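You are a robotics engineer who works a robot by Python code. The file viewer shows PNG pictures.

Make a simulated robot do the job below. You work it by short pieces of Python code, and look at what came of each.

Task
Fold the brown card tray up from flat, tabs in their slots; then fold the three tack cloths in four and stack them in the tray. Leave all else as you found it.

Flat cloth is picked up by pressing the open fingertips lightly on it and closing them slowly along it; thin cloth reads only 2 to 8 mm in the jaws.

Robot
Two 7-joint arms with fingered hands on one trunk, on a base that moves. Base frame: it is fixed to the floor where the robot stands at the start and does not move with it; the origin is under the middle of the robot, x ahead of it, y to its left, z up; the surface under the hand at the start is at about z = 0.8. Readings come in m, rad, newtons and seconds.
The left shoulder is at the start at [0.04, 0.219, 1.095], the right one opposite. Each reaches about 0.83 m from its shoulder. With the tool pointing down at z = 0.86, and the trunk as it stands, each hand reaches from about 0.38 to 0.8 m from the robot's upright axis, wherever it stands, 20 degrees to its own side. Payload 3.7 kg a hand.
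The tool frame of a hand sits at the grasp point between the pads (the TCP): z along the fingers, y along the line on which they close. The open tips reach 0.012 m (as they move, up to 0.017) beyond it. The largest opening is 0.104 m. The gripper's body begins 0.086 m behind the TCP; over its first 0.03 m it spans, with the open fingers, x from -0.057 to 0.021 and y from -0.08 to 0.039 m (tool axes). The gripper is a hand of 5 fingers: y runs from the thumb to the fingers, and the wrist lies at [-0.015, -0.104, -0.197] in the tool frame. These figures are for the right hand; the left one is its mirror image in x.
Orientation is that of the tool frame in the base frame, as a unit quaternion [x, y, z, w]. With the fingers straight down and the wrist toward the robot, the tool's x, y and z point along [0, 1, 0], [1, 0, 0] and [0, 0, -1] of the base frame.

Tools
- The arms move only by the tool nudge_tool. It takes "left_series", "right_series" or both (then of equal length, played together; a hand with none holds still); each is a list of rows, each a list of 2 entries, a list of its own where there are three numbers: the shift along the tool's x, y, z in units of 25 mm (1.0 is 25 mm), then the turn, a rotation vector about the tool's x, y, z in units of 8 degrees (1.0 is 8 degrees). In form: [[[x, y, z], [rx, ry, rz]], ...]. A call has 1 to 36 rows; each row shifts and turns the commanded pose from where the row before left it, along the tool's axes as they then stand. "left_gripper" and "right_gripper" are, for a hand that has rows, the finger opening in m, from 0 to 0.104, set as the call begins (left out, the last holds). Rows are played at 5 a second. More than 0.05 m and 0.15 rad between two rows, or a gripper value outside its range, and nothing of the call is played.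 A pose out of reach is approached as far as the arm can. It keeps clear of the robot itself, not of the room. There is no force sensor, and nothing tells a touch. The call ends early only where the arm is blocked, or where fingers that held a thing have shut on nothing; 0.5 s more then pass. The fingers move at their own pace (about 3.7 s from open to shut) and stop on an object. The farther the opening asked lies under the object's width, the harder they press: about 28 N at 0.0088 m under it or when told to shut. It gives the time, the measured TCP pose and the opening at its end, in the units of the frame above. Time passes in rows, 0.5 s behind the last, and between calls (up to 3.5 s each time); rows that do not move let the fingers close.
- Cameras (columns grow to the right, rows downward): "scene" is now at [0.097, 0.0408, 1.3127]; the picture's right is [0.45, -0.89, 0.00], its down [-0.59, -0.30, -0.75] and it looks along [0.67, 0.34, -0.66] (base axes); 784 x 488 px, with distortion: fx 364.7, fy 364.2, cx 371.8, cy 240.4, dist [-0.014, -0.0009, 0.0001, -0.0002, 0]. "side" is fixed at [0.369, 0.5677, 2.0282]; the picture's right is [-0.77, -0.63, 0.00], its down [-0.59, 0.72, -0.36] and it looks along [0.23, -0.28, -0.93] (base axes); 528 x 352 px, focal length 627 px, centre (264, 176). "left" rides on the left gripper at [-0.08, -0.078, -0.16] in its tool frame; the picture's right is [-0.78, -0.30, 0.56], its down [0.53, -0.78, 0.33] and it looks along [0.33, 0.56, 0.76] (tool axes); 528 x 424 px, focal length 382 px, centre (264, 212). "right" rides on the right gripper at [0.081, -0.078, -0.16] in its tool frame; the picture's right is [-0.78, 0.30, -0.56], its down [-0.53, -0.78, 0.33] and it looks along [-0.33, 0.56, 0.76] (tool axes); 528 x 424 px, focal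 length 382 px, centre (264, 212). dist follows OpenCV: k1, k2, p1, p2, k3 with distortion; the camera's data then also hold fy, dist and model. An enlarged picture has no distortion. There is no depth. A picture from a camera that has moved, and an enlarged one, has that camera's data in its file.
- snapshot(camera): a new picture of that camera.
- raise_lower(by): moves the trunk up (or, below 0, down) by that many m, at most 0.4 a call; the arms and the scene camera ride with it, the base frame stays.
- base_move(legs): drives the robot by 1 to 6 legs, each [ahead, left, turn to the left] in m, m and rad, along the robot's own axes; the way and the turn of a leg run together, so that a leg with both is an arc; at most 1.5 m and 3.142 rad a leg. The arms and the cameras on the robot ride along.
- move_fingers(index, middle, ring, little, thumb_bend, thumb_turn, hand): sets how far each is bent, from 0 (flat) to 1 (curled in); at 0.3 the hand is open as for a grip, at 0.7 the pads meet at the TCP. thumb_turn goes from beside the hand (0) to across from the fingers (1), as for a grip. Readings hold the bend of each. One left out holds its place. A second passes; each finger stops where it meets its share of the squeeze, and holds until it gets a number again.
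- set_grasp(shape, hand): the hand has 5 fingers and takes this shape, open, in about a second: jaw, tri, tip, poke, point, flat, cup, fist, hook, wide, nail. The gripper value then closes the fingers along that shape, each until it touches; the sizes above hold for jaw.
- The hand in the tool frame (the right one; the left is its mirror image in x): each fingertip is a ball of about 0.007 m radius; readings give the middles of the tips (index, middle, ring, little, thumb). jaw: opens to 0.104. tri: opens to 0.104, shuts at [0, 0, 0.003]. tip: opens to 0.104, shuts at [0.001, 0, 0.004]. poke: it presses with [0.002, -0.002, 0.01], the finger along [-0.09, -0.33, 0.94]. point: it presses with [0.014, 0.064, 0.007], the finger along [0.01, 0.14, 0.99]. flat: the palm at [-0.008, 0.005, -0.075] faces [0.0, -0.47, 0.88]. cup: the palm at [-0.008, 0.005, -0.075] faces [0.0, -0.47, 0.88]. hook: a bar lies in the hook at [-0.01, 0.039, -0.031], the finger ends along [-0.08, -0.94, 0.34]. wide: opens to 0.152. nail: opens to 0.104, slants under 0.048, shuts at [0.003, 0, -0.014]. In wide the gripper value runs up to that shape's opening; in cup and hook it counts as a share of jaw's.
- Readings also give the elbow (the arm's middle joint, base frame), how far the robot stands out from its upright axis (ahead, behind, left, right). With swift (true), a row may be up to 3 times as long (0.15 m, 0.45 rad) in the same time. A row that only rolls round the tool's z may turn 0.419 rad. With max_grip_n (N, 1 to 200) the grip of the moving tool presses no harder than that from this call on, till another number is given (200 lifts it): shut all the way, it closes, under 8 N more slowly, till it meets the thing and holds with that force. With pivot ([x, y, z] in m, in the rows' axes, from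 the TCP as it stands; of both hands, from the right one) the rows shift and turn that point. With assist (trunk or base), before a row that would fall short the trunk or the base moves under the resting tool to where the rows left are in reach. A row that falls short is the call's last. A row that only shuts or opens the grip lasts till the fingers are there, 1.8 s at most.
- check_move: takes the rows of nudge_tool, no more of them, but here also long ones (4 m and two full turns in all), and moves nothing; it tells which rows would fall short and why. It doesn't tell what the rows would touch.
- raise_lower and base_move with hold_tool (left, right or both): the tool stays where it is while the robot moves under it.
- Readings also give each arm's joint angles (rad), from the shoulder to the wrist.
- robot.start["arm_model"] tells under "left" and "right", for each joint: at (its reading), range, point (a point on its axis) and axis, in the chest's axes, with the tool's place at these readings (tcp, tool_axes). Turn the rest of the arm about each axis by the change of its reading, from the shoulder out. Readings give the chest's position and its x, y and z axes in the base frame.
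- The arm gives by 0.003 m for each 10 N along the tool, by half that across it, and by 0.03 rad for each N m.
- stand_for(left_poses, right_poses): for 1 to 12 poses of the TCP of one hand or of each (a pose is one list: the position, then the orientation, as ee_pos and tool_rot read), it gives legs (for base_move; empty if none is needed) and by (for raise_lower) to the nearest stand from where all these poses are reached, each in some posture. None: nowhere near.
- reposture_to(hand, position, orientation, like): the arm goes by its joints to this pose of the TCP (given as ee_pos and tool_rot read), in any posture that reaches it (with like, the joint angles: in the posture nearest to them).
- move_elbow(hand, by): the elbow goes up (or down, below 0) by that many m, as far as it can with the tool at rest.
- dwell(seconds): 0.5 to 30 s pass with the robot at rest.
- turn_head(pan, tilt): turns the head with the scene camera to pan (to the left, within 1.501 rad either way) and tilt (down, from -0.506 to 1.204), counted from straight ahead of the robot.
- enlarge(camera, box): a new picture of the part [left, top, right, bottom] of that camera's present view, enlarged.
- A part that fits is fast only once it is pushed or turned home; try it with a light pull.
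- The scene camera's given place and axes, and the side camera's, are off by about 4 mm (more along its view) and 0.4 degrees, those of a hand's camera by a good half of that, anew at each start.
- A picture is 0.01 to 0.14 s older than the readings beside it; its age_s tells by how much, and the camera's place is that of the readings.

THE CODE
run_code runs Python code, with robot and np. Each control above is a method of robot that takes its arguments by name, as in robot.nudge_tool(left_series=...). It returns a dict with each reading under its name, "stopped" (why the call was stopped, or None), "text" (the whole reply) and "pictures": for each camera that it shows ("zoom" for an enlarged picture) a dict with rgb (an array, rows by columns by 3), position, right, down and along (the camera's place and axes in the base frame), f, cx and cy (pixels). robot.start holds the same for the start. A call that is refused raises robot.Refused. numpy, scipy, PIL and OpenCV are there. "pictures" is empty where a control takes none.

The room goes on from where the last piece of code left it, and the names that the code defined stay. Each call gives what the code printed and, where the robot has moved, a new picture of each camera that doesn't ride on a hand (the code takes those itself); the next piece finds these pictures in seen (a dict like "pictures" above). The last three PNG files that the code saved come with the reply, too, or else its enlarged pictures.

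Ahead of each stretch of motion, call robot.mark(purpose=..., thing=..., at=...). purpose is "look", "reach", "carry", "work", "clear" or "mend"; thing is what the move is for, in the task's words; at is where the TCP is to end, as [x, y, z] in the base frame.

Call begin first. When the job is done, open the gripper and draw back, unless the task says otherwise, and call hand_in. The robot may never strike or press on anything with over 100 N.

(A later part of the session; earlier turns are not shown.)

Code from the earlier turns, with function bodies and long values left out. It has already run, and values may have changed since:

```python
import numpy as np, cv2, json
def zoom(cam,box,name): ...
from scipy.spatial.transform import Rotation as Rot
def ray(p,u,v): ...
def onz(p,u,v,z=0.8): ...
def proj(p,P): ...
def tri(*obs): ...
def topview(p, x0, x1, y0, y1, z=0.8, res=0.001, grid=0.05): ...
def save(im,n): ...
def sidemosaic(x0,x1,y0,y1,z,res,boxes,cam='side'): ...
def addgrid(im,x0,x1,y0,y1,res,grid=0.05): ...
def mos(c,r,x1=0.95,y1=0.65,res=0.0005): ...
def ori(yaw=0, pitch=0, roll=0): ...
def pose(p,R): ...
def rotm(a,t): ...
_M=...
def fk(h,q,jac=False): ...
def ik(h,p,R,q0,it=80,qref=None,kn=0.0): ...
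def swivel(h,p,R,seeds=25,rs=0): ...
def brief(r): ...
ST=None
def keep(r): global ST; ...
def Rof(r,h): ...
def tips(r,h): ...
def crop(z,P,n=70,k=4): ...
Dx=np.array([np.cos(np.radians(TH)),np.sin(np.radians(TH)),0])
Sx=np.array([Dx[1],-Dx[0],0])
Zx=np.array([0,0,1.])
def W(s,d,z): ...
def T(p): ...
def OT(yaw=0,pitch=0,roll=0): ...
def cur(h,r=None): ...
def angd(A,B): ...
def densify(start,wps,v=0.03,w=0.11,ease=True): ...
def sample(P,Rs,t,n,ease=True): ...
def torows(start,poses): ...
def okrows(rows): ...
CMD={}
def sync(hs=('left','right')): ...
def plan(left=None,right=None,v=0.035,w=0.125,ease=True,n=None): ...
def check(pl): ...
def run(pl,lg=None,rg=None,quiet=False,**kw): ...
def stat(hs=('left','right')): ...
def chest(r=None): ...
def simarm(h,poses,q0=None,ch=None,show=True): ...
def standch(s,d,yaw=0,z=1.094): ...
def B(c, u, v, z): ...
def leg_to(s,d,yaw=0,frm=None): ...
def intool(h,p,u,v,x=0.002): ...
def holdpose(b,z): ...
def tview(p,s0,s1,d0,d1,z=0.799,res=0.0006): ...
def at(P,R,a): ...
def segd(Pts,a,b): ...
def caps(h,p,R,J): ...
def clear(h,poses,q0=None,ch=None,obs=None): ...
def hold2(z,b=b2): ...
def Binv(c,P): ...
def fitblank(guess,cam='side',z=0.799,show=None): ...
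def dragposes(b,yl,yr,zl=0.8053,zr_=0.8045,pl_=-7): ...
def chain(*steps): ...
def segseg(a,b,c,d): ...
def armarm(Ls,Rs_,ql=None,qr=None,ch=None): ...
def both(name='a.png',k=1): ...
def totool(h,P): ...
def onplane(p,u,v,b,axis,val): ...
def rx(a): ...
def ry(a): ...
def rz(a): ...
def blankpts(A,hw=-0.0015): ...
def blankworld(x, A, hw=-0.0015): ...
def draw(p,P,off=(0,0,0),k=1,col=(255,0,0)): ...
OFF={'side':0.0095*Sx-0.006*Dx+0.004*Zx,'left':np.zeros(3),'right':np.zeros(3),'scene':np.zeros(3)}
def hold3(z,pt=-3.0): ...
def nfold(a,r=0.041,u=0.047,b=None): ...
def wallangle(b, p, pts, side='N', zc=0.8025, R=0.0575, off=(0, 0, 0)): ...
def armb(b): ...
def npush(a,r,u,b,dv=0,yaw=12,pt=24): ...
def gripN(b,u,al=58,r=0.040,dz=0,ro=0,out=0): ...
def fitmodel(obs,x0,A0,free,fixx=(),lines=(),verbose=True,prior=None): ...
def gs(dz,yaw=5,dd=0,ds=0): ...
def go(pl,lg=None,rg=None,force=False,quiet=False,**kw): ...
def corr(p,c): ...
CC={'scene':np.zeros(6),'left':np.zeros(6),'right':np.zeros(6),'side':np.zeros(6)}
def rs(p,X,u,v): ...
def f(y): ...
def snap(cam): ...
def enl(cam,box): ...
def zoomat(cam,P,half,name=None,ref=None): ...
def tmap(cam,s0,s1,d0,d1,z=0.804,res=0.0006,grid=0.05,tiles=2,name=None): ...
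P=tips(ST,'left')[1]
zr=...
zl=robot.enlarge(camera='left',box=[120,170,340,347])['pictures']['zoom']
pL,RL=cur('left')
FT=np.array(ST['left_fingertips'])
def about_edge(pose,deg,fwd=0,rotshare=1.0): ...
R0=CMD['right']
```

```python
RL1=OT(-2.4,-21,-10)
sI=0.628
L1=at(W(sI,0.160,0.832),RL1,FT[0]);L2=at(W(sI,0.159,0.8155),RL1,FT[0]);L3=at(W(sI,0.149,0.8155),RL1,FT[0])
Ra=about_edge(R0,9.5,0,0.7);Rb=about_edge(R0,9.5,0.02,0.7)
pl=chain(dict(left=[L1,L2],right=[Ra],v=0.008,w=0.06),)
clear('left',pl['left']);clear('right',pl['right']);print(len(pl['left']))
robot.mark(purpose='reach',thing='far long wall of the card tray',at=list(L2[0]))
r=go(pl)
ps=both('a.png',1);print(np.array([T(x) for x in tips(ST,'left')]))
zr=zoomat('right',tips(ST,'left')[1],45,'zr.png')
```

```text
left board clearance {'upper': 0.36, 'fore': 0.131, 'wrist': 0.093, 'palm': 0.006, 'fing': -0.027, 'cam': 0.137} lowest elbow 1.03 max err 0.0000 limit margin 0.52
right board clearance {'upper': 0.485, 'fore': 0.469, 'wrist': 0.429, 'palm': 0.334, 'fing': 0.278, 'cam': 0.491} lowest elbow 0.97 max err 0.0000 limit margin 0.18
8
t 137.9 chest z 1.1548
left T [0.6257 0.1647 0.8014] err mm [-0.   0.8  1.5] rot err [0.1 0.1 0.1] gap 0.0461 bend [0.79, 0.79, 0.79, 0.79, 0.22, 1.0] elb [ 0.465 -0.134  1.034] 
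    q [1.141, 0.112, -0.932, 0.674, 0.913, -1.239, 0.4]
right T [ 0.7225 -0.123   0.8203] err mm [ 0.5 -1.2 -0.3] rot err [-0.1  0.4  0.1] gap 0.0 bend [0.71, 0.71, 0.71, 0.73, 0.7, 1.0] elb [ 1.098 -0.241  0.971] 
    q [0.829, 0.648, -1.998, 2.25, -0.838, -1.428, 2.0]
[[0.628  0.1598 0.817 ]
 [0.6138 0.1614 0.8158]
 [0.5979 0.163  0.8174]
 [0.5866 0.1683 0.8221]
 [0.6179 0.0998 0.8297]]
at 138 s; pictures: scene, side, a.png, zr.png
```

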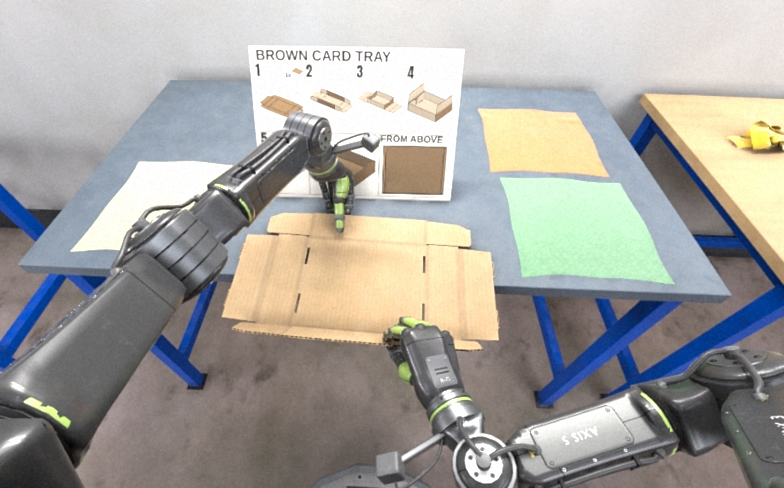

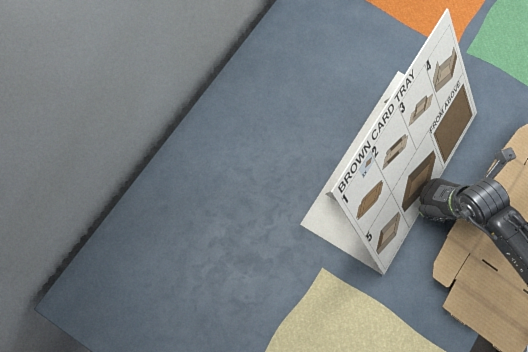

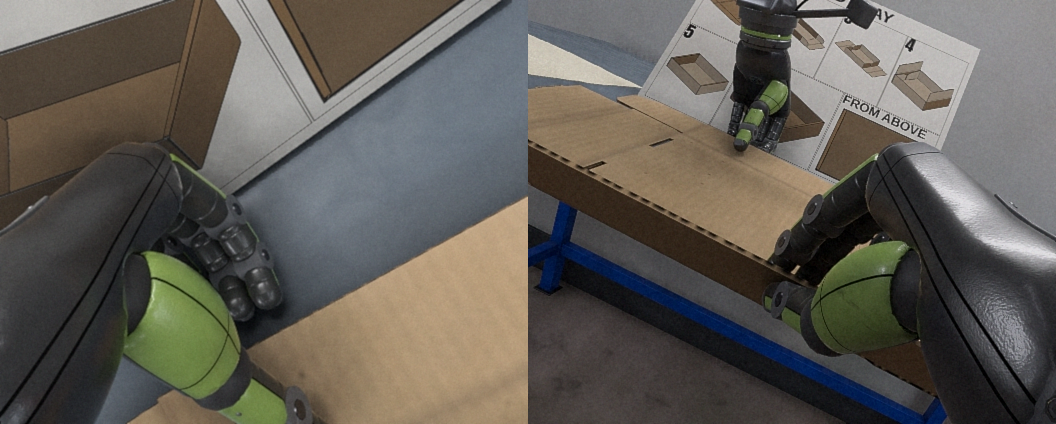

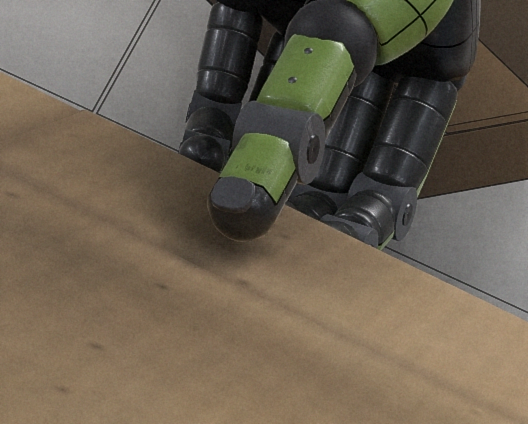

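```python
def plane_of(p,a,b):
    o,d1=ray(p,*a);_,d2=ray(p,*b);n=np.cross(d1,d2);n/=np.linalg.norm(n);return n,o
def hit(p,uv,pl_):
    o,d=ray(p,*uv);n,q=pl_;return o+d*((q-o)@n/(d@n))
Pl=plane_of(zr,(0,70),(528,318))
for uv in ((250,346),(400,265),(527,197)): print(T(hit(ps['left'],uv,Pl)))
```

```text
[0.6087 0.1439 0.824 ]
[0.6817 0.1402 0.8245]
[0.7349 0.1373 0.825 ]
at 138 s; pictures: none, as the robot has not moved
```

```python
FT=np.array(ST['left_fingertips'])
RL2=OT(-2.4,-24,-13);print((FT@RL2.T)[:,2].round(4))
L2b=at(W(0.6135,0.1605,0.8132),RL2,FT[1]);L3=at(W(0.6135,0.148,0.8132),RL2,FT[1])
pR,RR=CMD['right']
Rm=(pR+Dx*0.006-Zx*0.003,RR);Rb=(pR+Dx*0.025-Zx*0.0015,RR)
pl=chain(dict(left=[L2b],right=[Rm],v=0.004,w=0.04),dict(left=[L3],right=[Rb],v=0.005))
print(len(pl['left']))
robot.mark(purpose='work',thing='far long wall of the card tray',at=list(L3[0]))
r=go(pl)
ps=both('a.png',1);print(np.array([T(x) for x in tips(ST,'left')]))
zr=zoomat('right',tips(ST,'left')[1],45,'zr.png')
```

```text
[0.016  0.0139 0.0146 0.0184 0.0312]
7
t 140.4 chest z 1.1553
left T [0.6245 0.1521 0.8024] err mm [-1.7  1.6  3.1] rot err [ 0.3 -0.4  0.2] gap 0.046 bend [0.79, 0.79, 0.79, 0.79, 0.22, 1.0] elb [ 0.457 -0.138  1.029] 
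    q [1.121, 0.138, -0.899, 0.709, 0.955, -1.278, 0.386]
right T [ 0.7216 -0.0984  0.8185] err mm [-0.4 -1.6 -0.6] rot err [-0.   0.4 -0.1] gap 0.0 bend [0.71, 0.71, 0.71, 0.73, 0.7, 1.0] elb [ 1.098 -0.231  0.98 ] 
    q [0.873, 0.648, -1.972, 2.201, -0.782, -1.368, 2.033]
[[0.6261 0.1478 0.8183]
 [0.6099 0.1514 0.8144]
 [0.5957 0.1508 0.8156]
 [0.5846 0.1568 0.821 ]
 [0.6159 0.0886 0.8326]]
at 140 s; pictures: scene, side, a.png, zr.png
```

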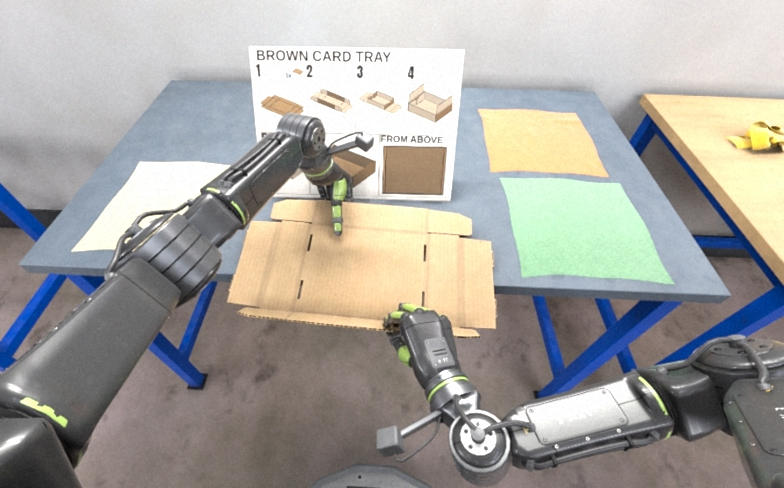

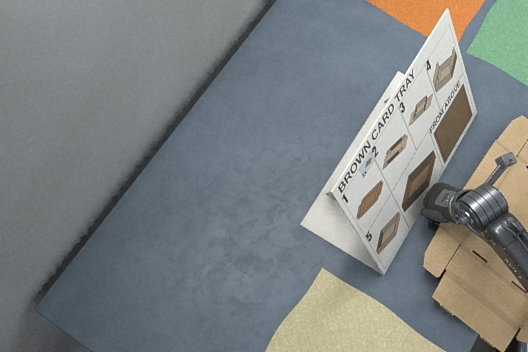

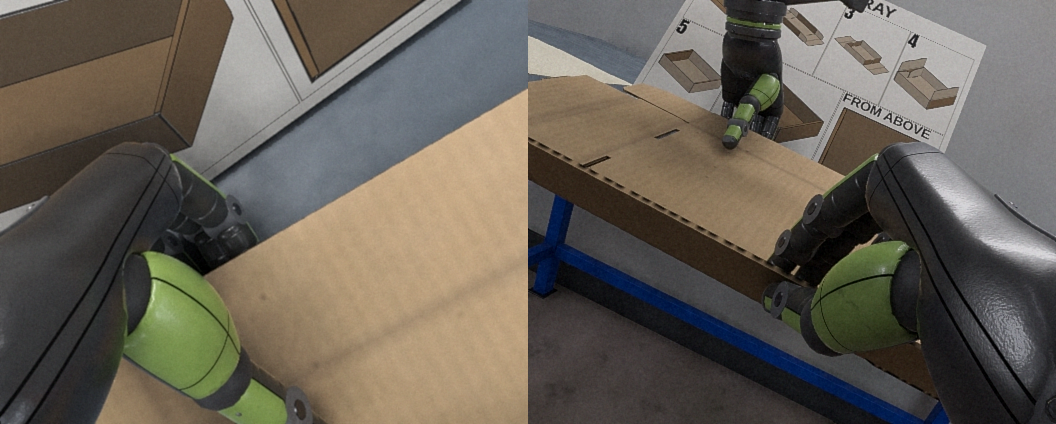

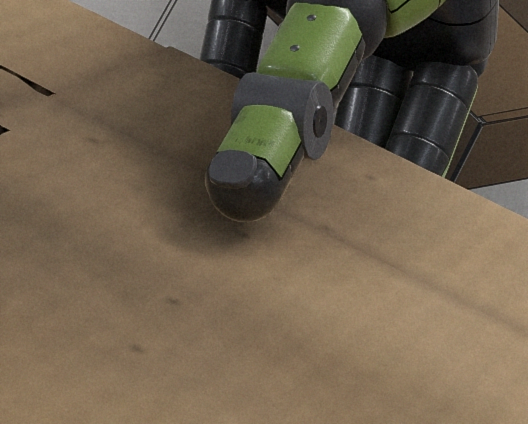

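```python
Pl=plane_of(zr,(72,0),(528,219))
E=[hit(ps['left'],uv,Pl) for uv in ((205,274),(400,163),(527,90))]
for e in E: print('edge',T(e))
Pc=plane_of(zr,(120,135),(528,335))
for uv in ((290,372),(400,322),(527,262)): print('crease',T(hit(ps['left'],uv,Pc)))
tmap('scene',0.40,0.95,-0.14,0.24,z=0.812,res=0.0006,name='m.png');
```

```text
edge [0.6094 0.1681 0.8377]
edge [0.7015 0.1618 0.8375]
edge [0.7548 0.1583 0.8374]
crease [0.6157 0.1142 0.8241]
crease [0.6666 0.1086 0.8244]
crease [0.7204 0.1034 0.8245]
at 140 s; pictures: m.png
```

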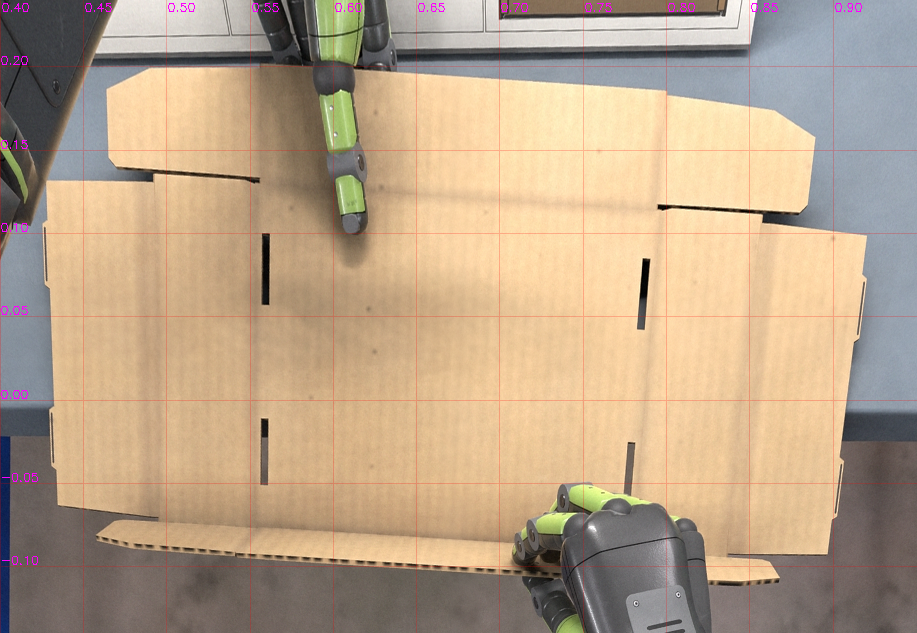

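```python
def thumbpos(b): return np.array([np.interp(b,[0.22,0.3,0.7],[-0.0016,0,0]),np.interp(b,[0.22,0.3,0.7],[-0.0708,-0.059,-0.008]),np.interp(b,[0.22,0.3,0.7],[-0.0033,0.002,0.003])])
for th,a,b in ((-10,.023,.22),(0,.0215,.22),(8,.020,.22),(12,.0195,.22),(17,.019,.22),(12,.0195,.43),(12,.0095,.43),(17,.019,.43),(17,.0095,.43),(24,.0095,.43)):
    R=OT(0,th,-13);o=[]
    for i in range(4):
        q=R@(FT[i]-thumbpos(b));x=q@Dx-a;z=q[2]+0.0095;Rr=np.hypot(x,z)
        o.append((round(np.degrees(np.arctan2(z,x)+np.arcsin(0.0087/Rr))),round(np.sqrt(Rr**2-0.0087**2),4)))
    print(th,a,b,o)
TB=FT[4]
ks=[(-10,-2.4,0.090,0.8155),(0,-2.4,0.0915,0.809),(8,-2.4,0.093,0.807),(13,1.4,0.108,0.807)]
Ls=[at(W(0.6175,d,z),OT(y,th,-13),TB) for th,y,d,z in ks]
pR,RR=CMD['right']
R1=(W(0.722,-0.112,0.852),RR);R2=(W(0.735,-0.125,0.888),OT(10,28)@ry(8));R3=(W(0.80,-0.03,0.895),OT(60,8));R4=(W(0.80,0.03,0.875),OT(88,0))
pl=chain(dict(left=[Ls[0]],right=[R1],n=5),dict(left=Ls[1:3],right=[R2],n=6),dict(left=[Ls[3]],right=[R3,R4],n=12))
clear('left',pl['left']);clear('right',pl['right']);armarm(pl['left'],pl['right']);simarm('right',pl['right']);print(len(pl['left']))
```

```text
-10 0.023 0.22 [(25, np.float64(0.0385)), (22, np.float64(0.0389)), (23, np.float64(0.0392)), (27, np.float64(0.0438))]
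0 0.0215 0.22 [(37, np.float64(0.0429)), (35, np.float64(0.0426)), (36, np.float64(0.0424)), (40, np.float64(0.0467))]
8 0.02 0.22 [(45, np.float64(0.0468)), (44, np.float64(0.0461)), (45, np.float64(0.0454)), (49, np.float64(0.0496))]
12 0.0195 0.22 [(49, np.float64(0.0485)), (48, np.float64(0.0476)), (50, np.float64(0.0468)), (53, np.float64(0.0509))]
17 0.019 0.22 [(54, np.float64(0.0506)), (53, np.float64(0.0494)), (55, np.float64(0.0484)), (59, np.float64(0.0524))]
12 0.0195 0.43 [(89, np.float64(0.0313)), (89, np.float64(0.0297)), (91, np.float64(0.0298)), (91, np.float64(0.0355))]
12 0.0095 0.43 [(72, np.float64(0.0356)), (71, np.float64(0.0342)), (73, np.float64(0.0339)), (75, np.float64(0.0391))]
17 0.019 0.43 [(91, np.float64(0.0333)), (91, np.float64(0.0316)), (95, np.float64(0.0316)), (95, np.float64(0.0373))]
17 0.0095 0.43 [(76, np.float64(0.0367)), (75, np.float64(0.0352)), (78, np.float64(0.0347)), (80, np.float64(0.0399))]
24 0.0095 0.43 [(81, np.float64(0.0382)), (81, np.float64(0.0366)), (85, np.float64(0.0359)), (87, np.float64(0.041))]
left board clearance {'upper': 0.361, 'fore': 0.134, 'wrist': 0.098, 'palm': 0.013, 'fing': -0.018, 'cam': 0.144} lowest elbow 0.96 max err 0.0000 limit margin 0.55
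right board clearance {'upper': 0.464, 'fore': 0.25, 'wrist': 0.223, 'palm': 0.186, 'fing': 0.155, 'cam': 0.289} lowest elbow 0.98 max err 0.0608 limit margin 0.02
arm-arm [(('cam', 'fing'), (0.05, 22)), (('cam', 'palm'), (0.064, 22)), (('wrist', 'fing'), (0.117, 22)), (('palm', 'fing'), (0.121, 22))]
right 0 err 0.0000 q [ 0.88  0.64 -1.97  2.21 -0.78 -1.37  2.02] elb [ 1.1  -0.23  0.98] wr [ 0.82 -0.28  0.9 ] reach 0.312
right 5 err 0.0000 q [ 0.9   0.65 -1.95  2.34 -0.72 -1.45  1.92] elb [ 1.1  -0.23  0.99] wr [ 0.82 -0.3   0.93] reach 0.276
right 11 err 0.0153 q [ 1.03  0.65 -1.82  2.49 -0.27 -1.6   1.66] elb [ 1.1  -0.2   1.01] wr [ 0.82 -0.28  1.01] reach 0.233
right 16 err 0.0000 q [ 1.69  0.95 -2.06  2.22  0.68 -0.5   0.92] elb [ 1.17 -0.23  1.17] wr [ 0.92 -0.13  1.06] reach 0.307
right 22 err 0.0000 q [ 1.92  0.45 -2.46  1.48 -0.25  0.62  1.7 ] elb [ 1.05 -0.15  1.24] wr [0.9  0.04 1.07] reach 0.477
23
at 140 s; pictures: none, as the robot has not moved
```

```python
print(_M['right']['rng'].round(2).tolist())
ks=[(-10,-2.4,0.090,0.8155),(0,-2.4,0.0915,0.809),(9,-2.4,0.093,0.807),(17,1.4,0.108,0.807)]
Ls=[at(W(0.6175,d,z),OT(y,th,-13),TB) for th,y,d,z in ks]
R1=(W(0.722,-0.108,0.850),RR);R2=(W(0.725,-0.110,0.884),RR);R3=(W(0.76,-0.04,0.897),OT(25,27)@ry(10));R4=(W(0.80,0.035,0.875),OT(85,4))
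pl=chain(dict(left=[Ls[0]],right=[R1],n=5),dict(left=Ls[1:3],right=[R2],n=6),dict(left=[Ls[3]],right=[R3,R4],n=13))
clear('left',pl['left']);clear('right',pl['right']);armarm(pl['left'],pl['right']);simarm('right',pl['right']);print(len(pl['left']))
print(check(pl))
```

```text
[[-1.15, 2.97], [-0.4, 2.57], [-2.57, 2.57], [0.03, 2.51], [-2.86, 2.86], [-2.01, 2.01], [-3.0, 3.0]]
left board clearance {'upper': 0.361, 'fore': 0.134, 'wrist': 0.098, 'palm': 0.013, 'fing': -0.018, 'cam': 0.144} lowest elbow 0.95 max err 0.0001 limit margin 0.55
right board clearance {'upper': 0.485, 'fore': 0.251, 'wrist': 0.222, 'palm': 0.182, 'fing': 0.15, 'cam': 0.288} lowest elbow 0.98 max err 0.0004 limit margin 0.02
arm-arm [(('cam', 'fing'), (0.051, 23)), (('cam', 'palm'), (0.068, 23)), (('wrist', 'fing'), (0.118, 23)), (('palm', 'fing'), (0.12, 23))]
right 0 err 0.0000 q [ 0.88  0.64 -1.97  2.2  -0.78 -1.37  2.02] elb [ 1.1  -0.23  0.98] wr [ 0.82 -0.28  0.9 ] reach 0.312
right 5 err 0.0000 q [ 0.9   0.66 -1.96  2.32 -0.74 -1.43  1.95] elb [ 1.1  -0.23  0.99] wr [ 0.82 -0.29  0.93] reach 0.282
right 11 err 0.0000 q [ 1.    0.71 -1.91  2.42 -0.6  -1.4   1.88] elb [ 1.12 -0.22  1.01] wr [ 0.83 -0.28  0.97] reach 0.255
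right 17 err 0.0001 q [ 1.8   0.82 -2.25  2.    0.33 -0.19  1.35] elb [ 1.15 -0.2   1.2 ] wr [ 0.92 -0.08  1.05] reach 0.364
right 23 err 0.0001 q [ 1.95  0.43 -2.55  1.49  0.01  0.58  1.51] elb [ 1.05 -0.15  1.25] wr [0.92 0.04 1.06] reach 0.477
24
rows 24 every row is in reach
left fingertips at the last pose, as now bent (base frame): [[0.322, 0.017, 0.834], [0.322, 0.033, 0.832], [0.317, 0.047, 0.832], [0.315, 0.059, 0.839], [0.267, 0.008, 0.807]]
right fingertips at the last pose, as now bent (base frame): [[0.205, -0.174, 0.872], [0.222, -0.175, 0.872], [0.239, -0.177, 0.874], [0.253, -0.18, 0.888], [0.211, -0.187, 0.871]]
{'stopped': None, 'text': 'every row is in reach\nleft fingertips at the last pose, as now bent (base frame): [[0.322, 0.017, 0.834], [0.322, 0.033, 0.832], [0.317, 0.047, 0.832], [0.315, 0.059, 0.839], [0.267, 0.008, 0.807]]\nright fingertips at the last pose, as now bent (base frame): [[0.205, -0.174, 0.872], [0.222, -0.175, 0.872], [0.239, -0.177, 0.874], [0.253, -0.18, 0.888], [0.211, -0.187, 0.871]]', 'every row is in reach': '', 'left fingertips at the last pose, as now bent (base frame)': [[0.322, 0.017, 0.834], [0.322, 0.033, 0.832], [0.317, 0.047, 0.832], [0.315, 0.059, 0.839], [0.267, 0.008, 0.807]], 'right fingertips at the last pose, as now bent (base frame)': [[0.205, -0.174, 0.872], [0.222, -0.175, 0.872], [0.239, -0.177, 0.874], [0.253, -0.18, 0.888], [0.211, -0.187, 0.871]], 'pictures': {}}
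at 140 s; pictures: scene, side
```

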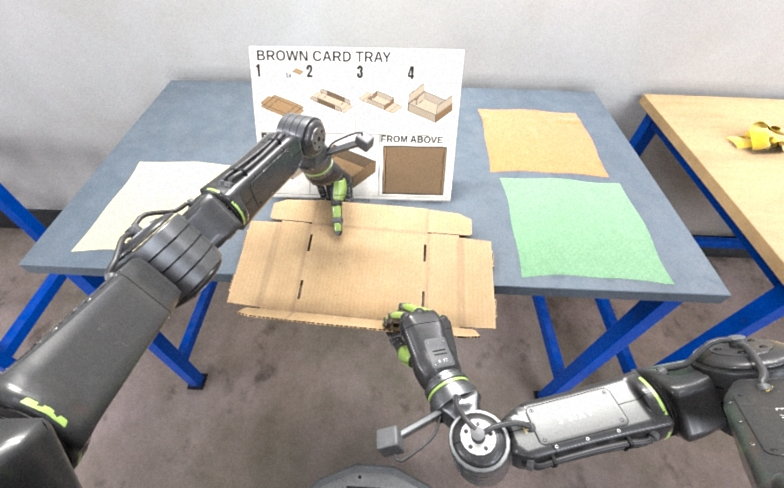

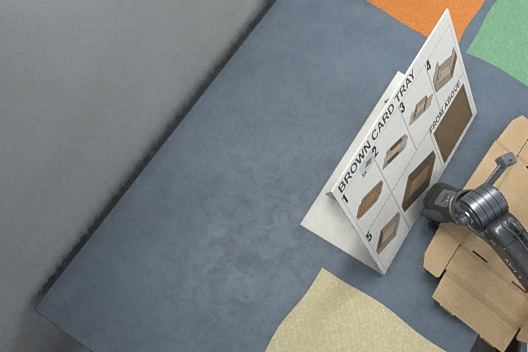

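```python
R4=(W(0.80,0.035,0.875),OT(80,4))
pl=chain(dict(left=[Ls[0]],right=[R1],n=5),dict(left=Ls[1:3],right=[R2],n=6),dict(left=[Ls[3]],right=[R3,R4],n=13))
robot.mark(purpose='work',thing='far long wall of the card tray',at=list(Ls[3][0]))
r=go(pl,rg=0.104,max_grip_n=200)
ps=both('a.png',1);print(np.array([T(x) for x in tips(ST,'left')]))
tmap('scene',0.40,0.95,-0.14,0.24,z=0.804,res=0.0006,name='m.png');
```

```text
t 145.7 chest z 1.1539
left T [0.6122 0.1763 0.8264] err mm [ 0.1 -0.6  2.2] rot err [-0.3  1.2 -0.2] gap 0.0431 bend [0.79, 0.79, 0.79, 0.79, 0.3, 1.0] elb [ 0.377 -0.205  0.954] 
    q [0.796, 0.393, -0.908, 1.438, 0.23, -0.956, 1.042]
right T [0.7999 0.0342 0.8738] err mm [-0.1 -0.8 -1.2] rot err [ 0.1  0.3 -0.2] gap 0.0982 bend [0.31, 0.3, 0.3, 0.3, 0.33, 0.97] elb [ 1.051 -0.155  1.254] 
    q [1.976, 0.449, -2.566, 1.55, 0.038, 0.494, 1.553]
[[0.616  0.1637 0.8351]
 [0.6005 0.1638 0.8352]
 [0.5856 0.16   0.8346]
 [0.5731 0.162  0.8396]
 [0.6244 0.111  0.8125]]
at 146 s; pictures: scene, side, a.png, m.png
```

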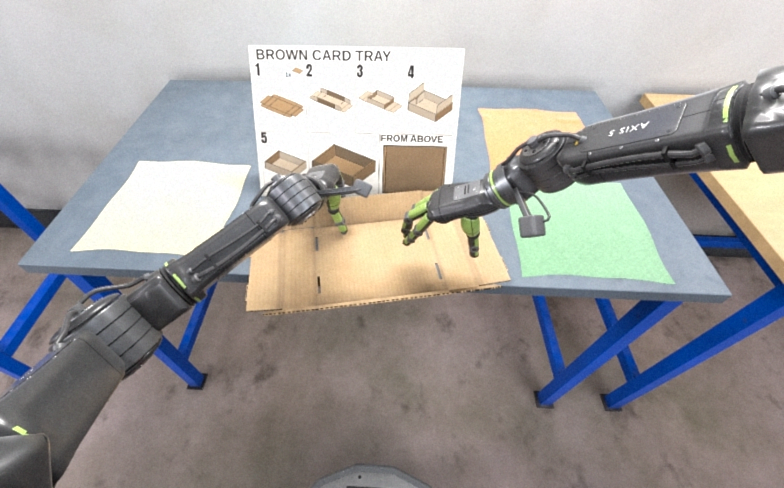

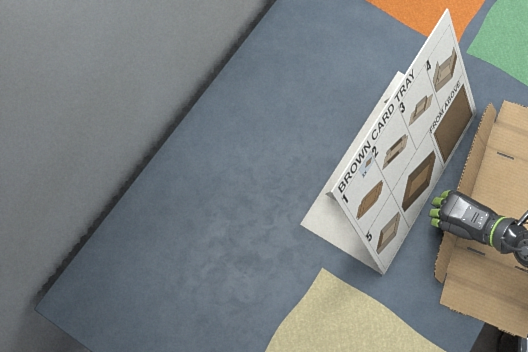

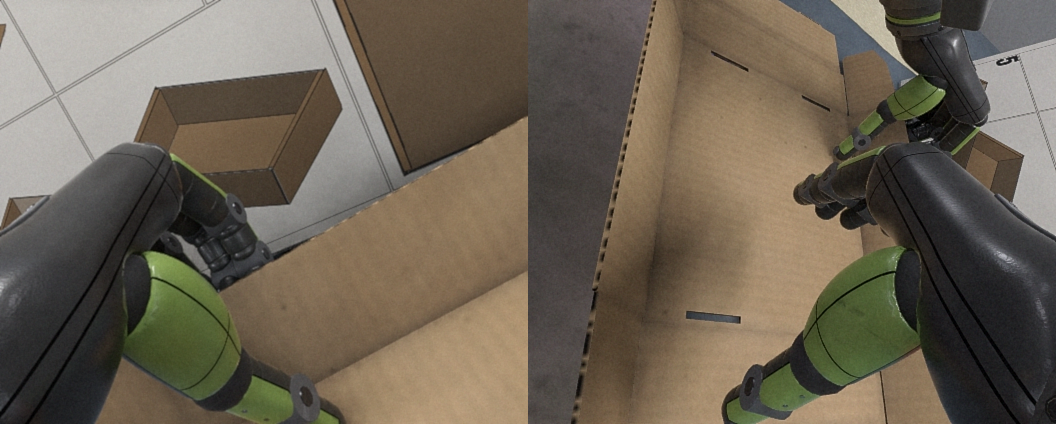

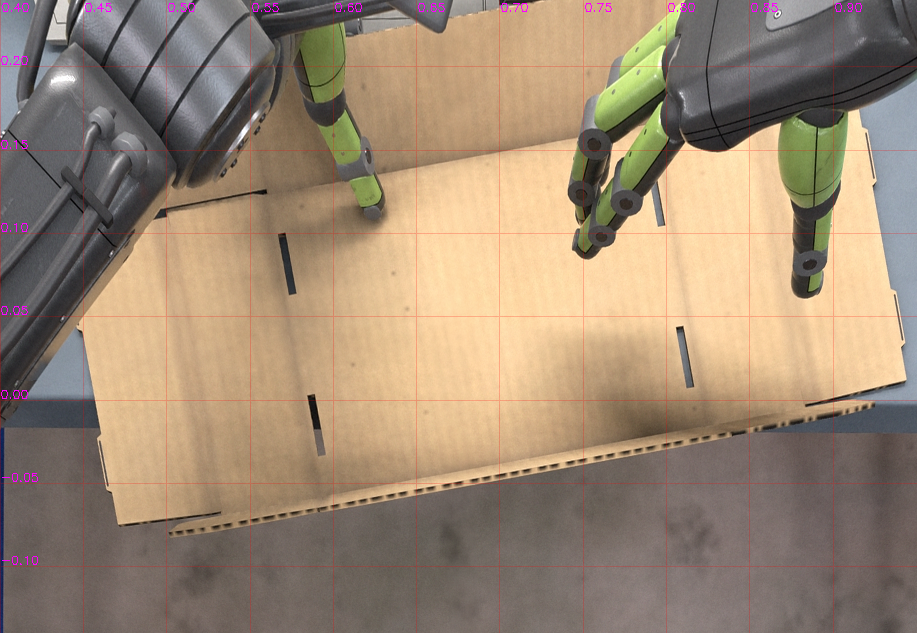

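```python
print(ST['left_fingertips']);print(ST['right_fingertips'])
def slotfit(pts):
    # pts: dict of slot end positions in (s,d) keyed by (u,v)
    U=np.array(list(pts.keys()));X=np.array(list(pts.values()));mu,mx=U.mean(0),X.mean(0)
    a=np.arctan2(np.sum((U-mu)[:,0]*(X-mx)[:,1]-(U-mu)[:,1]*(X-mx)[:,0]),np.sum((U-mu)*(X-mx)))
    Rm=np.array([[np.cos(a),-np.sin(a)],[np.sin(a),np.cos(a)]]);c=mx-Rm@mu
    print('res',np.abs(U@Rm.T+c-X).max().round(4));return (round(c[0],4),round(c[1],4),round(np.degrees(a),2))
px=lambda x,y:(0.40+x*0.0006,0.24-y*0.0006)
bq=slotfit({(-0.1127,0.067):px(282,234),(-0.1127,0.031):px(292,294),(-0.1127,-0.031):px(311,395),(-0.1127,-0.067):px(322,455),(0.1127,-0.031):px(679,327),(0.1127,-0.067):px(690,387),(0.1127,0.031):px(661,225)})
print(bq)
pr=ps['right'];g=lambda u,v:tuple(T(onz(pr,u-528,v,0.8035))[:2])
bR=slotfit({(-0.1127,0.067):g(830,110),(-0.1127,0.031):g(803,97),(-0.1127,-0.031):g(748,70),(-0.1127,-0.067):g(712,52),(0.1127,-0.031):g(740,320),(0.1127,-0.067):g(686,315)});print(bR)
for x in tips(ST,'left'): print(np.round(Binv(bq,x),4))
print([wallangle(bq,ps['left'],[uv],'F') for uv in ((230,287),(400,190),(526,117))])
zs=zoomat('side',B(bq,0.0,0.12,0.83),90,'zs.png')
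```

```text
[[-0.0053, -0.0102, -0.0109], [0.0098, -0.0087, -0.0142], [0.0245, -0.0112, -0.0179], [0.0355, -0.0069, -0.0246], [-0.007, -0.0675, -0.0025]]
[[0.0055, 0.0568, 0.0026], [-0.0114, 0.0589, 0.0043], [-0.0275, 0.0594, 0.0], [-0.0433, 0.0569, -0.0183], [-0.0008, -0.0592, 0.0015]]
res 0.0006
(np.float64(0.6916), np.float64(0.0537), np.float64(10.43))
res 0.0012
(np.float64(0.6854), np.float64(0.0581), np.float64(9.94))
[-0.0545  0.1218  0.8351]
[-0.0697  0.1248  0.8352]
[-0.085   0.1238  0.8346]
[-0.097   0.128   0.8396]
[-0.0557  0.0685  0.8125]
[[[58.2, 27.1]], [[56.7, 28.9]], [[53.6, 32.5]]]
at 146 s; pictures: zs.png
```

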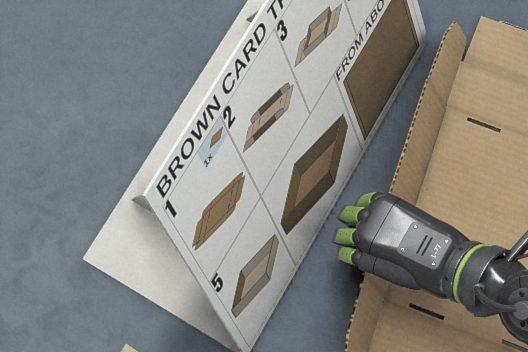

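```python
La=at(W(0.6175,0.109,0.8075),OT(-3.5,22,-4),TB)
pl=plan(left=[La],n=6)
robot.mark(purpose='work',thing='far long wall of the card tray',at=list(La[0]))
r=go(pl)
print(ST['left_fingertips'])
r=keep(robot.move_fingers(thumb_bend=0.44,hand='left'));stat(['left']);print(ST['left_fingertips'])
ps=both('a.png',1);print(np.array([T(x) for x in tips(ST,'left')]))
tmap('scene',0.40,0.95,-0.14,0.24,z=0.804,res=0.0006,name='m.png');
```

```text
t 147.2 chest z 1.1548
left T [0.62   0.1758 0.8334] err mm [-0.2 -0.5  2.4] rot err [-0.7  1.   0.4] gap 0.041 bend [0.79, 0.79, 0.79, 0.79, 0.35, 1.0] elb [ 0.38  -0.202  0.957] 
    q [0.812, 0.386, -0.979, 1.47, 0.101, -0.967, 1.016]
[[-0.0045, -0.0097, -0.012], [0.0098, -0.0087, -0.0142], [0.0245, -0.0112, -0.0179], [0.0355, -0.0069, -0.0246], [-0.0075, -0.0655, -0.0008]]
t 148.2 chest z 1.1548
left T [0.621  0.1753 0.8336] err mm [ 0.7 -1.   2.6] rot err [-0.   0.8  0.2] gap 0.0295 bend [0.79, 0.79, 0.79, 0.79, 0.44, 1.0] elb [ 0.381 -0.202  0.957] 
    q [0.812, 0.384, -0.983, 1.473, 0.093, -0.97, 1.012]
[[-0.0049, -0.0105, -0.0125], [0.0097, -0.0104, -0.0137], [0.0245, -0.0112, -0.0179], [0.0358, -0.0081, -0.0263], [0.0037, -0.0521, 0.0024]]
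[[0.6245 0.1607 0.8418]
 [0.6099 0.1612 0.8419]
 [0.5947 0.1598 0.8445]
 [0.5828 0.1604 0.8526]
 [0.616  0.1278 0.8123]]
at 148 s; pictures: scene, side, a.png, m.png
```

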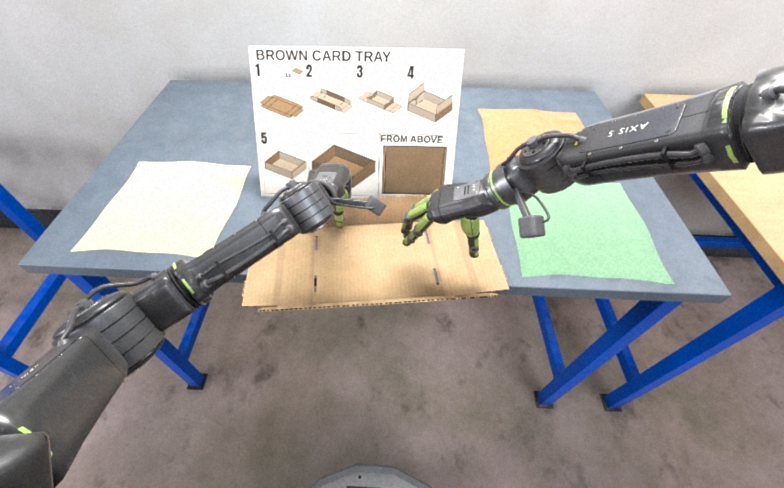

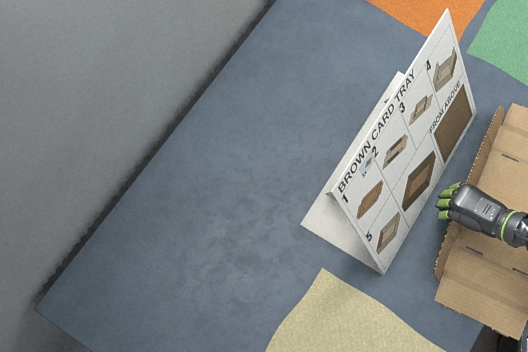

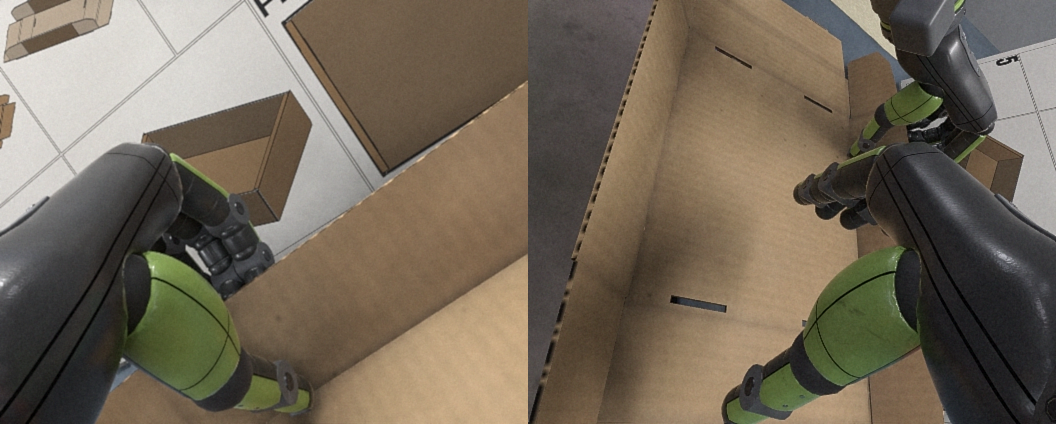

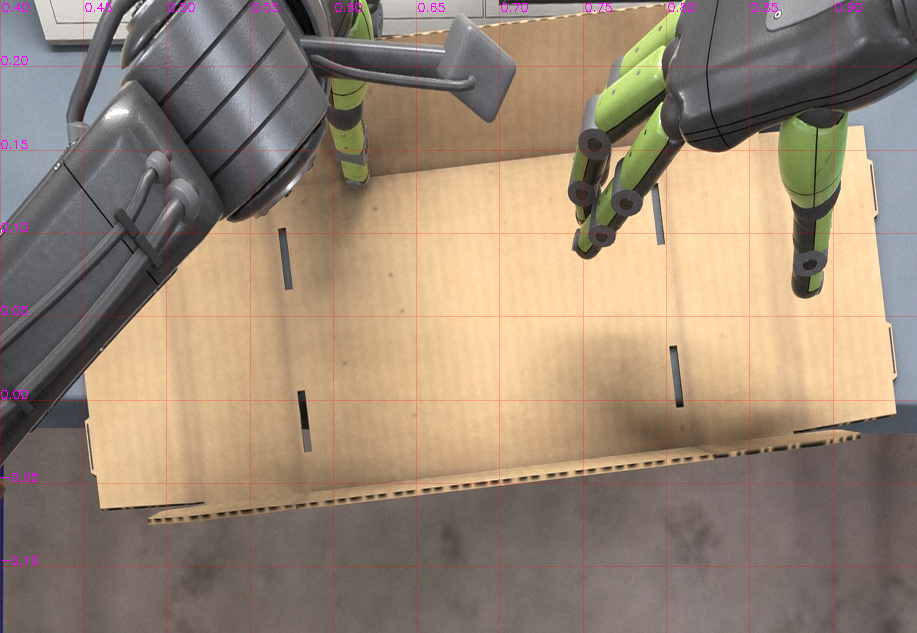

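```python
bq=slotfit({(-0.1127,0.067):px(282,228),(-0.1127,0.031):px(289,289),(-0.1127,-0.031):px(301,391),(-0.1127,-0.067):px(308,452),(0.1127,-0.031):px(673,346),(0.1127,-0.067):px(680,407),(0.1127,0.031):px(661,244)})
pr=ps['right'];g=lambda u,v:tuple(T(onz(pr,u-528,v,0.8035))[:2])
bR=slotfit({(-0.1127,0.067):g(831,111),(-0.1127,0.031):g(805,96),(-0.1127,-0.031):g(751,67),(-0.1127,-0.067):g(716,48),(0.1127,-0.031):g(726,309),(0.1127,-0.067):g(671,299)});print(bq,bR)
for x in tips(ST,'left'): print(np.round(Binv(bq,x),4))
print([wallangle(bq,ps['left'],[uv],'F') for uv in ((230,298),(400,176),(526,82))])
FT=np.array(ST['left_fingertips'])
bL=(bq[0],bq[1]-0.002,bq[2])   # blank as the left arm feels it (thumb in the crease)
def hookF(phi,r,pt,u=-0.052,yw=-9,ro=-4):
    a=np.radians(phi);P=B(bL,u,0.0925+r*np.cos(a)+0.0087*np.sin(a),0.8035+r*np.sin(a)-0.0087*np.cos(a))
    return at(P,OT(bL[2]+yw,pt,ro),FT[0])
H0=(B(bR,0.080,-0.020,0.845),OT(88,2));H1=(B(bR,0.074,-0.020,0.816),OT(90,-1),0.012);H2=(B(bR,0.074,-0.020,0.804),OT(90,-1),0.005)
arc=[hookF(78,0.042,16),hookF(92,0.042,12),hookF(108,0.042,8),hookF(124,0.042,5),hookF(139,0.042,3)]
pl=chain(dict(right=[H0,H1,H2],v=0.02),dict(left=arc,v=0.006,w=0.05))
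print(len(pl['left']));clear('left',pl['left']);clear('right',pl['right']);armarm(pl['left'],pl['right']);print(check(pl)['text'][:100])
for a in arc: print(np.round(Binv(bL,a[0]+a[1]@FT[4]),4),np.round(Binv(bL,a[0]+a[1]@FT[3]),4))
```

```text
res 0.0007
res 0.0013
(np.float64(0.6886), np.float64(0.0494), np.float64(6.8)) (np.float64(0.6822), np.float64(0.0536), np.float64(6.61))
[-0.0505  0.1181  0.8418]
[-0.0649  0.1204  0.8419]
[-0.0801  0.1208  0.8445]
[-0.0919  0.1227  0.8526]
[-0.0628  0.0864  0.8123]
[[[65.3, 34.8]], [[64.9, 35.3]], [[59.0, 42.1]]]
21
left board clearance {'upper': 0.382, 'fore': 0.223, 'wrist': 0.168, 'palm': 0.069, 'fing': 0.007, 'cam': 0.214} lowest elbow 0.96 max err 0.0001 limit margin 0.75
right board clearance {'upper': 0.452, 'fore': 0.195, 'wrist': 0.174, 'palm': 0.14, 'fing': 0.117, 'cam': 0.237} lowest elbow 1.20 max err 0.0001 limit margin 0.02
arm-arm [(('cam', 'fing'), (0.011, 2)), (('cam', 'palm'), (0.018, 2)), (('palm', 'fing'), (0.064, 20)), (('wrist', 'fing'), (0.067, 3))]
rows 21 every row is in reach
left fingertips at the last pose, as now bent (base frame): [[0.266, -0.002, 0.838], [0.265, 0.014, 0.838], [0.264, 0.028, 0.842], [0.266, 0.04, 0.848], [0.226, 0.004, 0.82]]
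right fingertips at the last pose, as now bent (base frame): [[0.202, -0.081, 0.8], [0.219, -0.077, 0.798], [0.236, -0.074, 0.802], [0.251, -0.075, 0.821], [0.22, -0.195, 0.802]]
every row is in reach
left fingertips at the last pose, as now bent (base frame): [[0.266, -0.002, 0
[-0.0643  0.0754  0.8164] [-0.0933  0.1148  0.8538]
[-0.0648  0.0637  0.822 ] [-0.0931  0.1057  0.8569]
[-0.0652  0.0503  0.825 ] [-0.093   0.0948  0.8573]
[-0.0655  0.0377  0.8242] [-0.0929  0.0839  0.8543]
[-0.0657  0.0274  0.82  ] [-0.0928  0.0747  0.8487]
at 148 s; pictures: scene, side
```

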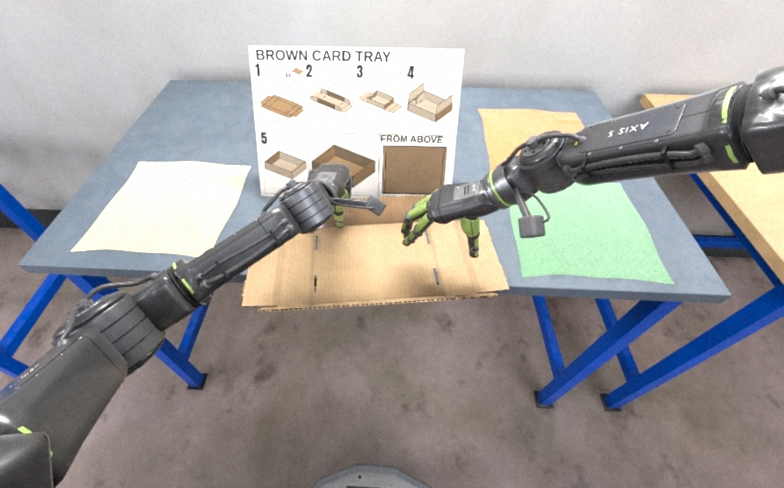

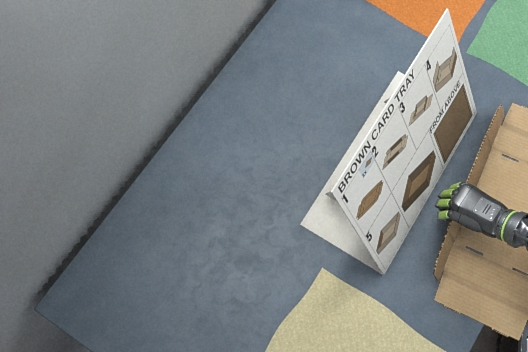

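```python
bL=bq
H0=(B(bR,0.096,-0.020,0.835),OT(88,1));H1=(B(bR,0.076,-0.020,0.816),OT(90,-1),0.012);H2=(B(bR,0.076,-0.020,0.804),OT(90,-1),0.005)
arc=[hookF(78,0.044,16),hookF(92,0.043,12),hookF(108,0.042,8),hookF(124,0.042,5),hookF(139,0.042,3)]
pl=chain(dict(right=[H0,H1,H2],v=0.02),dict(left=arc,v=0.006,w=0.05))
robot.mark(purpose='work',thing='far long wall of the card tray',at=list(arc[-1][0]))
r=go(pl)
ps=both('a.png',1);print(np.array([Binv(bq,x) for x in tips(ST,'left')]));print(np.array([Binv(bR,x) for x in tips(ST,'right')]))
tmap('scene',0.40,0.95,-0.14,0.24,z=0.804,res=0.0006,name='m.png');
```

```text
t 152.8 chest z 1.1543
left T [0.6241 0.1213 0.8277] err mm [-1.4  0.7  2.3] rot err [ 0.3 -0.2  0.3] gap 0.0222 bend [0.79, 0.79, 0.79, 0.79, 0.52, 1.0] elb [ 0.382 -0.191  0.968] 
    q [0.864, 0.38, -0.963, 1.531, 0.407, -1.269, 0.885]
right T [0.7567 0.0432 0.8138] err mm [-3.3  0.7  9.8] rot err [ 2.3 -0.1  0.1] gap 0.0967 bend [0.31, 0.29, 0.3, 0.3, 0.34, 0.97] elb [ 1.024 -0.128  1.173] 
    q [1.674, 0.374, -2.285, 1.3, -0.408, 0.623, 1.737]
[[-0.0527  0.0685  0.8401]
 [-0.0676  0.0728  0.8413]
 [-0.0825  0.0727  0.8433]
 [-0.0946  0.0762  0.851 ]
 [-0.0679  0.0406  0.8223]]
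[[ 0.0157 -0.0179  0.8124]
 [ 0.0143  0.0004  0.8119]
 [ 0.017   0.0151  0.8152]
 [ 0.0216  0.0304  0.8336]
 [ 0.132  -0.0254  0.8109]]
at 154 s; pictures: scene, side, a.png, m.png
```

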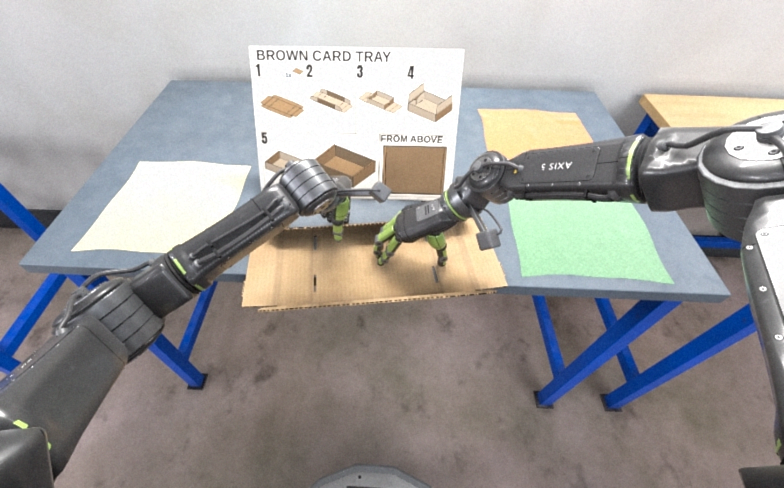

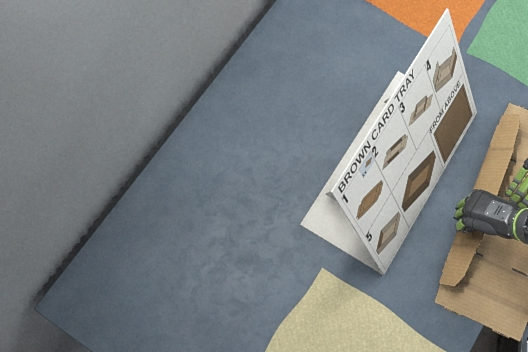

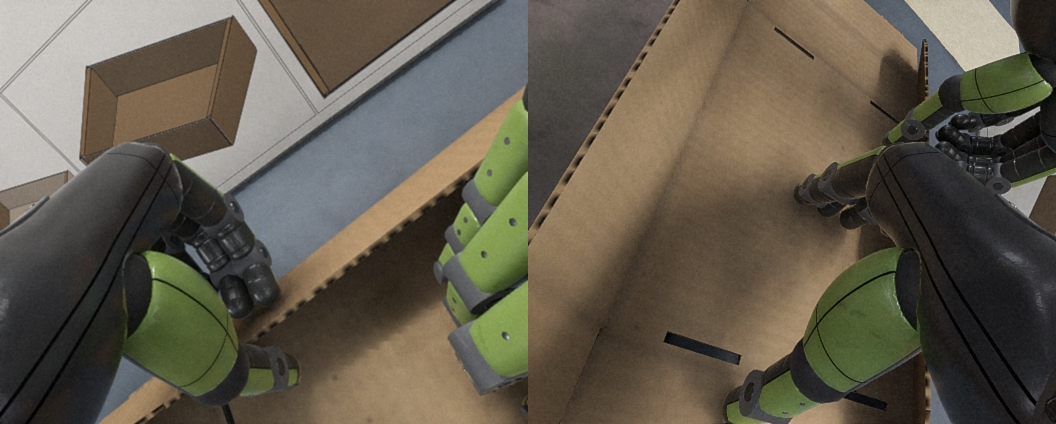

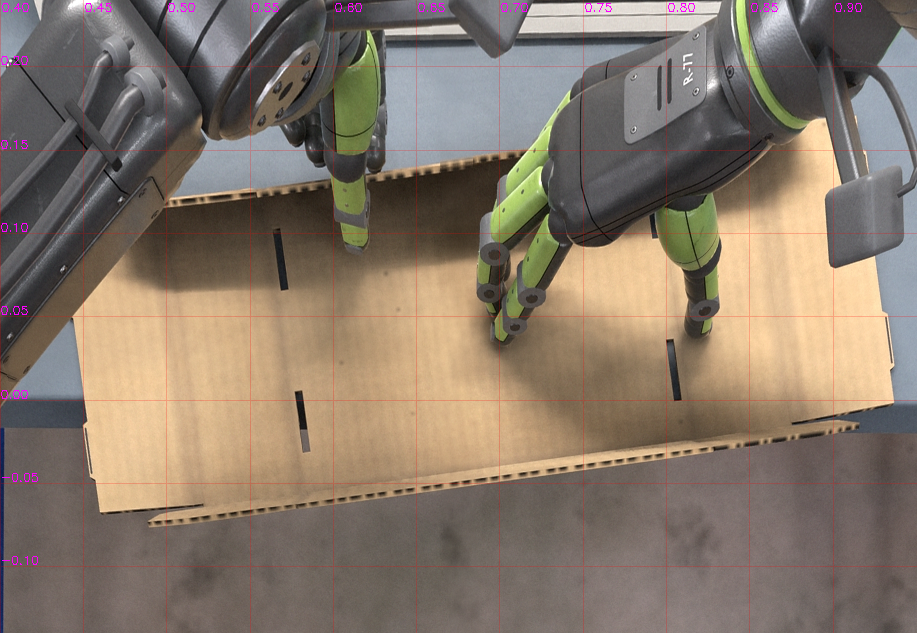

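```python
bq=slotfit({(-0.1127,0.067):px(276,229),(-0.1127,0.031):px(284,290),(-0.1127,-0.031):px(298,391),(-0.1127,-0.067):px(306,452),(0.1127,-0.031):px(670,340),(0.1127,-0.067):px(678,400)});print(bq)
print(ST['left_fingertips'])
for x in tips(ST,'left'):
    q=Binv(bq,x);xx=q[1]-0.0925;zz=q[2]-0.8035;Rr=np.hypot(xx,zz);print(q.round(4),round(np.degrees(np.arctan2(zz,xx)+np.arcsin(0.0087/Rr)),1),round(Rr,4))
sc=snap('scene')
print([wallangle(bq,sc,[tuple(proj(sc,W(*px(*uv),0.804))[0])],'F') for uv in ((220,197),(480,159))])
print([wallangle(bq,ps['right'],[(uv[0]-528,uv[1])],'F') for uv in ((926,60),(927,400))])
print([wallangle(bq,ps['right'],[(uv[0]-528,uv[1])],'N') for uv in ((650,30),(550,200))])
```

```text
res 0.0006
(np.float64(0.6862), np.float64(0.0511), np.float64(7.84))
[[-0.0052, -0.0093, -0.0126], [0.0101, -0.0072, -0.0147], [0.0246, -0.0094, -0.0178], [0.0366, -0.0073, -0.0262], [0.0067, -0.0401, 0.0027]]
[-0.0493  0.0674  0.8401] 135.8 0.0444
[-0.0642  0.072   0.8413] 130.2 0.043
[-0.079   0.0721  0.8433] 128.3 0.0447
[-0.0911  0.0759  0.851 ] 119.2 0.0503
[-0.065   0.0398  0.8223] 169.3 0.056
[[[132.8, -47.3]], [[131.9, -46.3]]]
[[[132.1, -27.6]], [[133.5, -29.8]]]
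[[[57.2, -44.4]], [[59.3, -47.9]]]
at 156 s; pictures: none, as the robot has not moved
```

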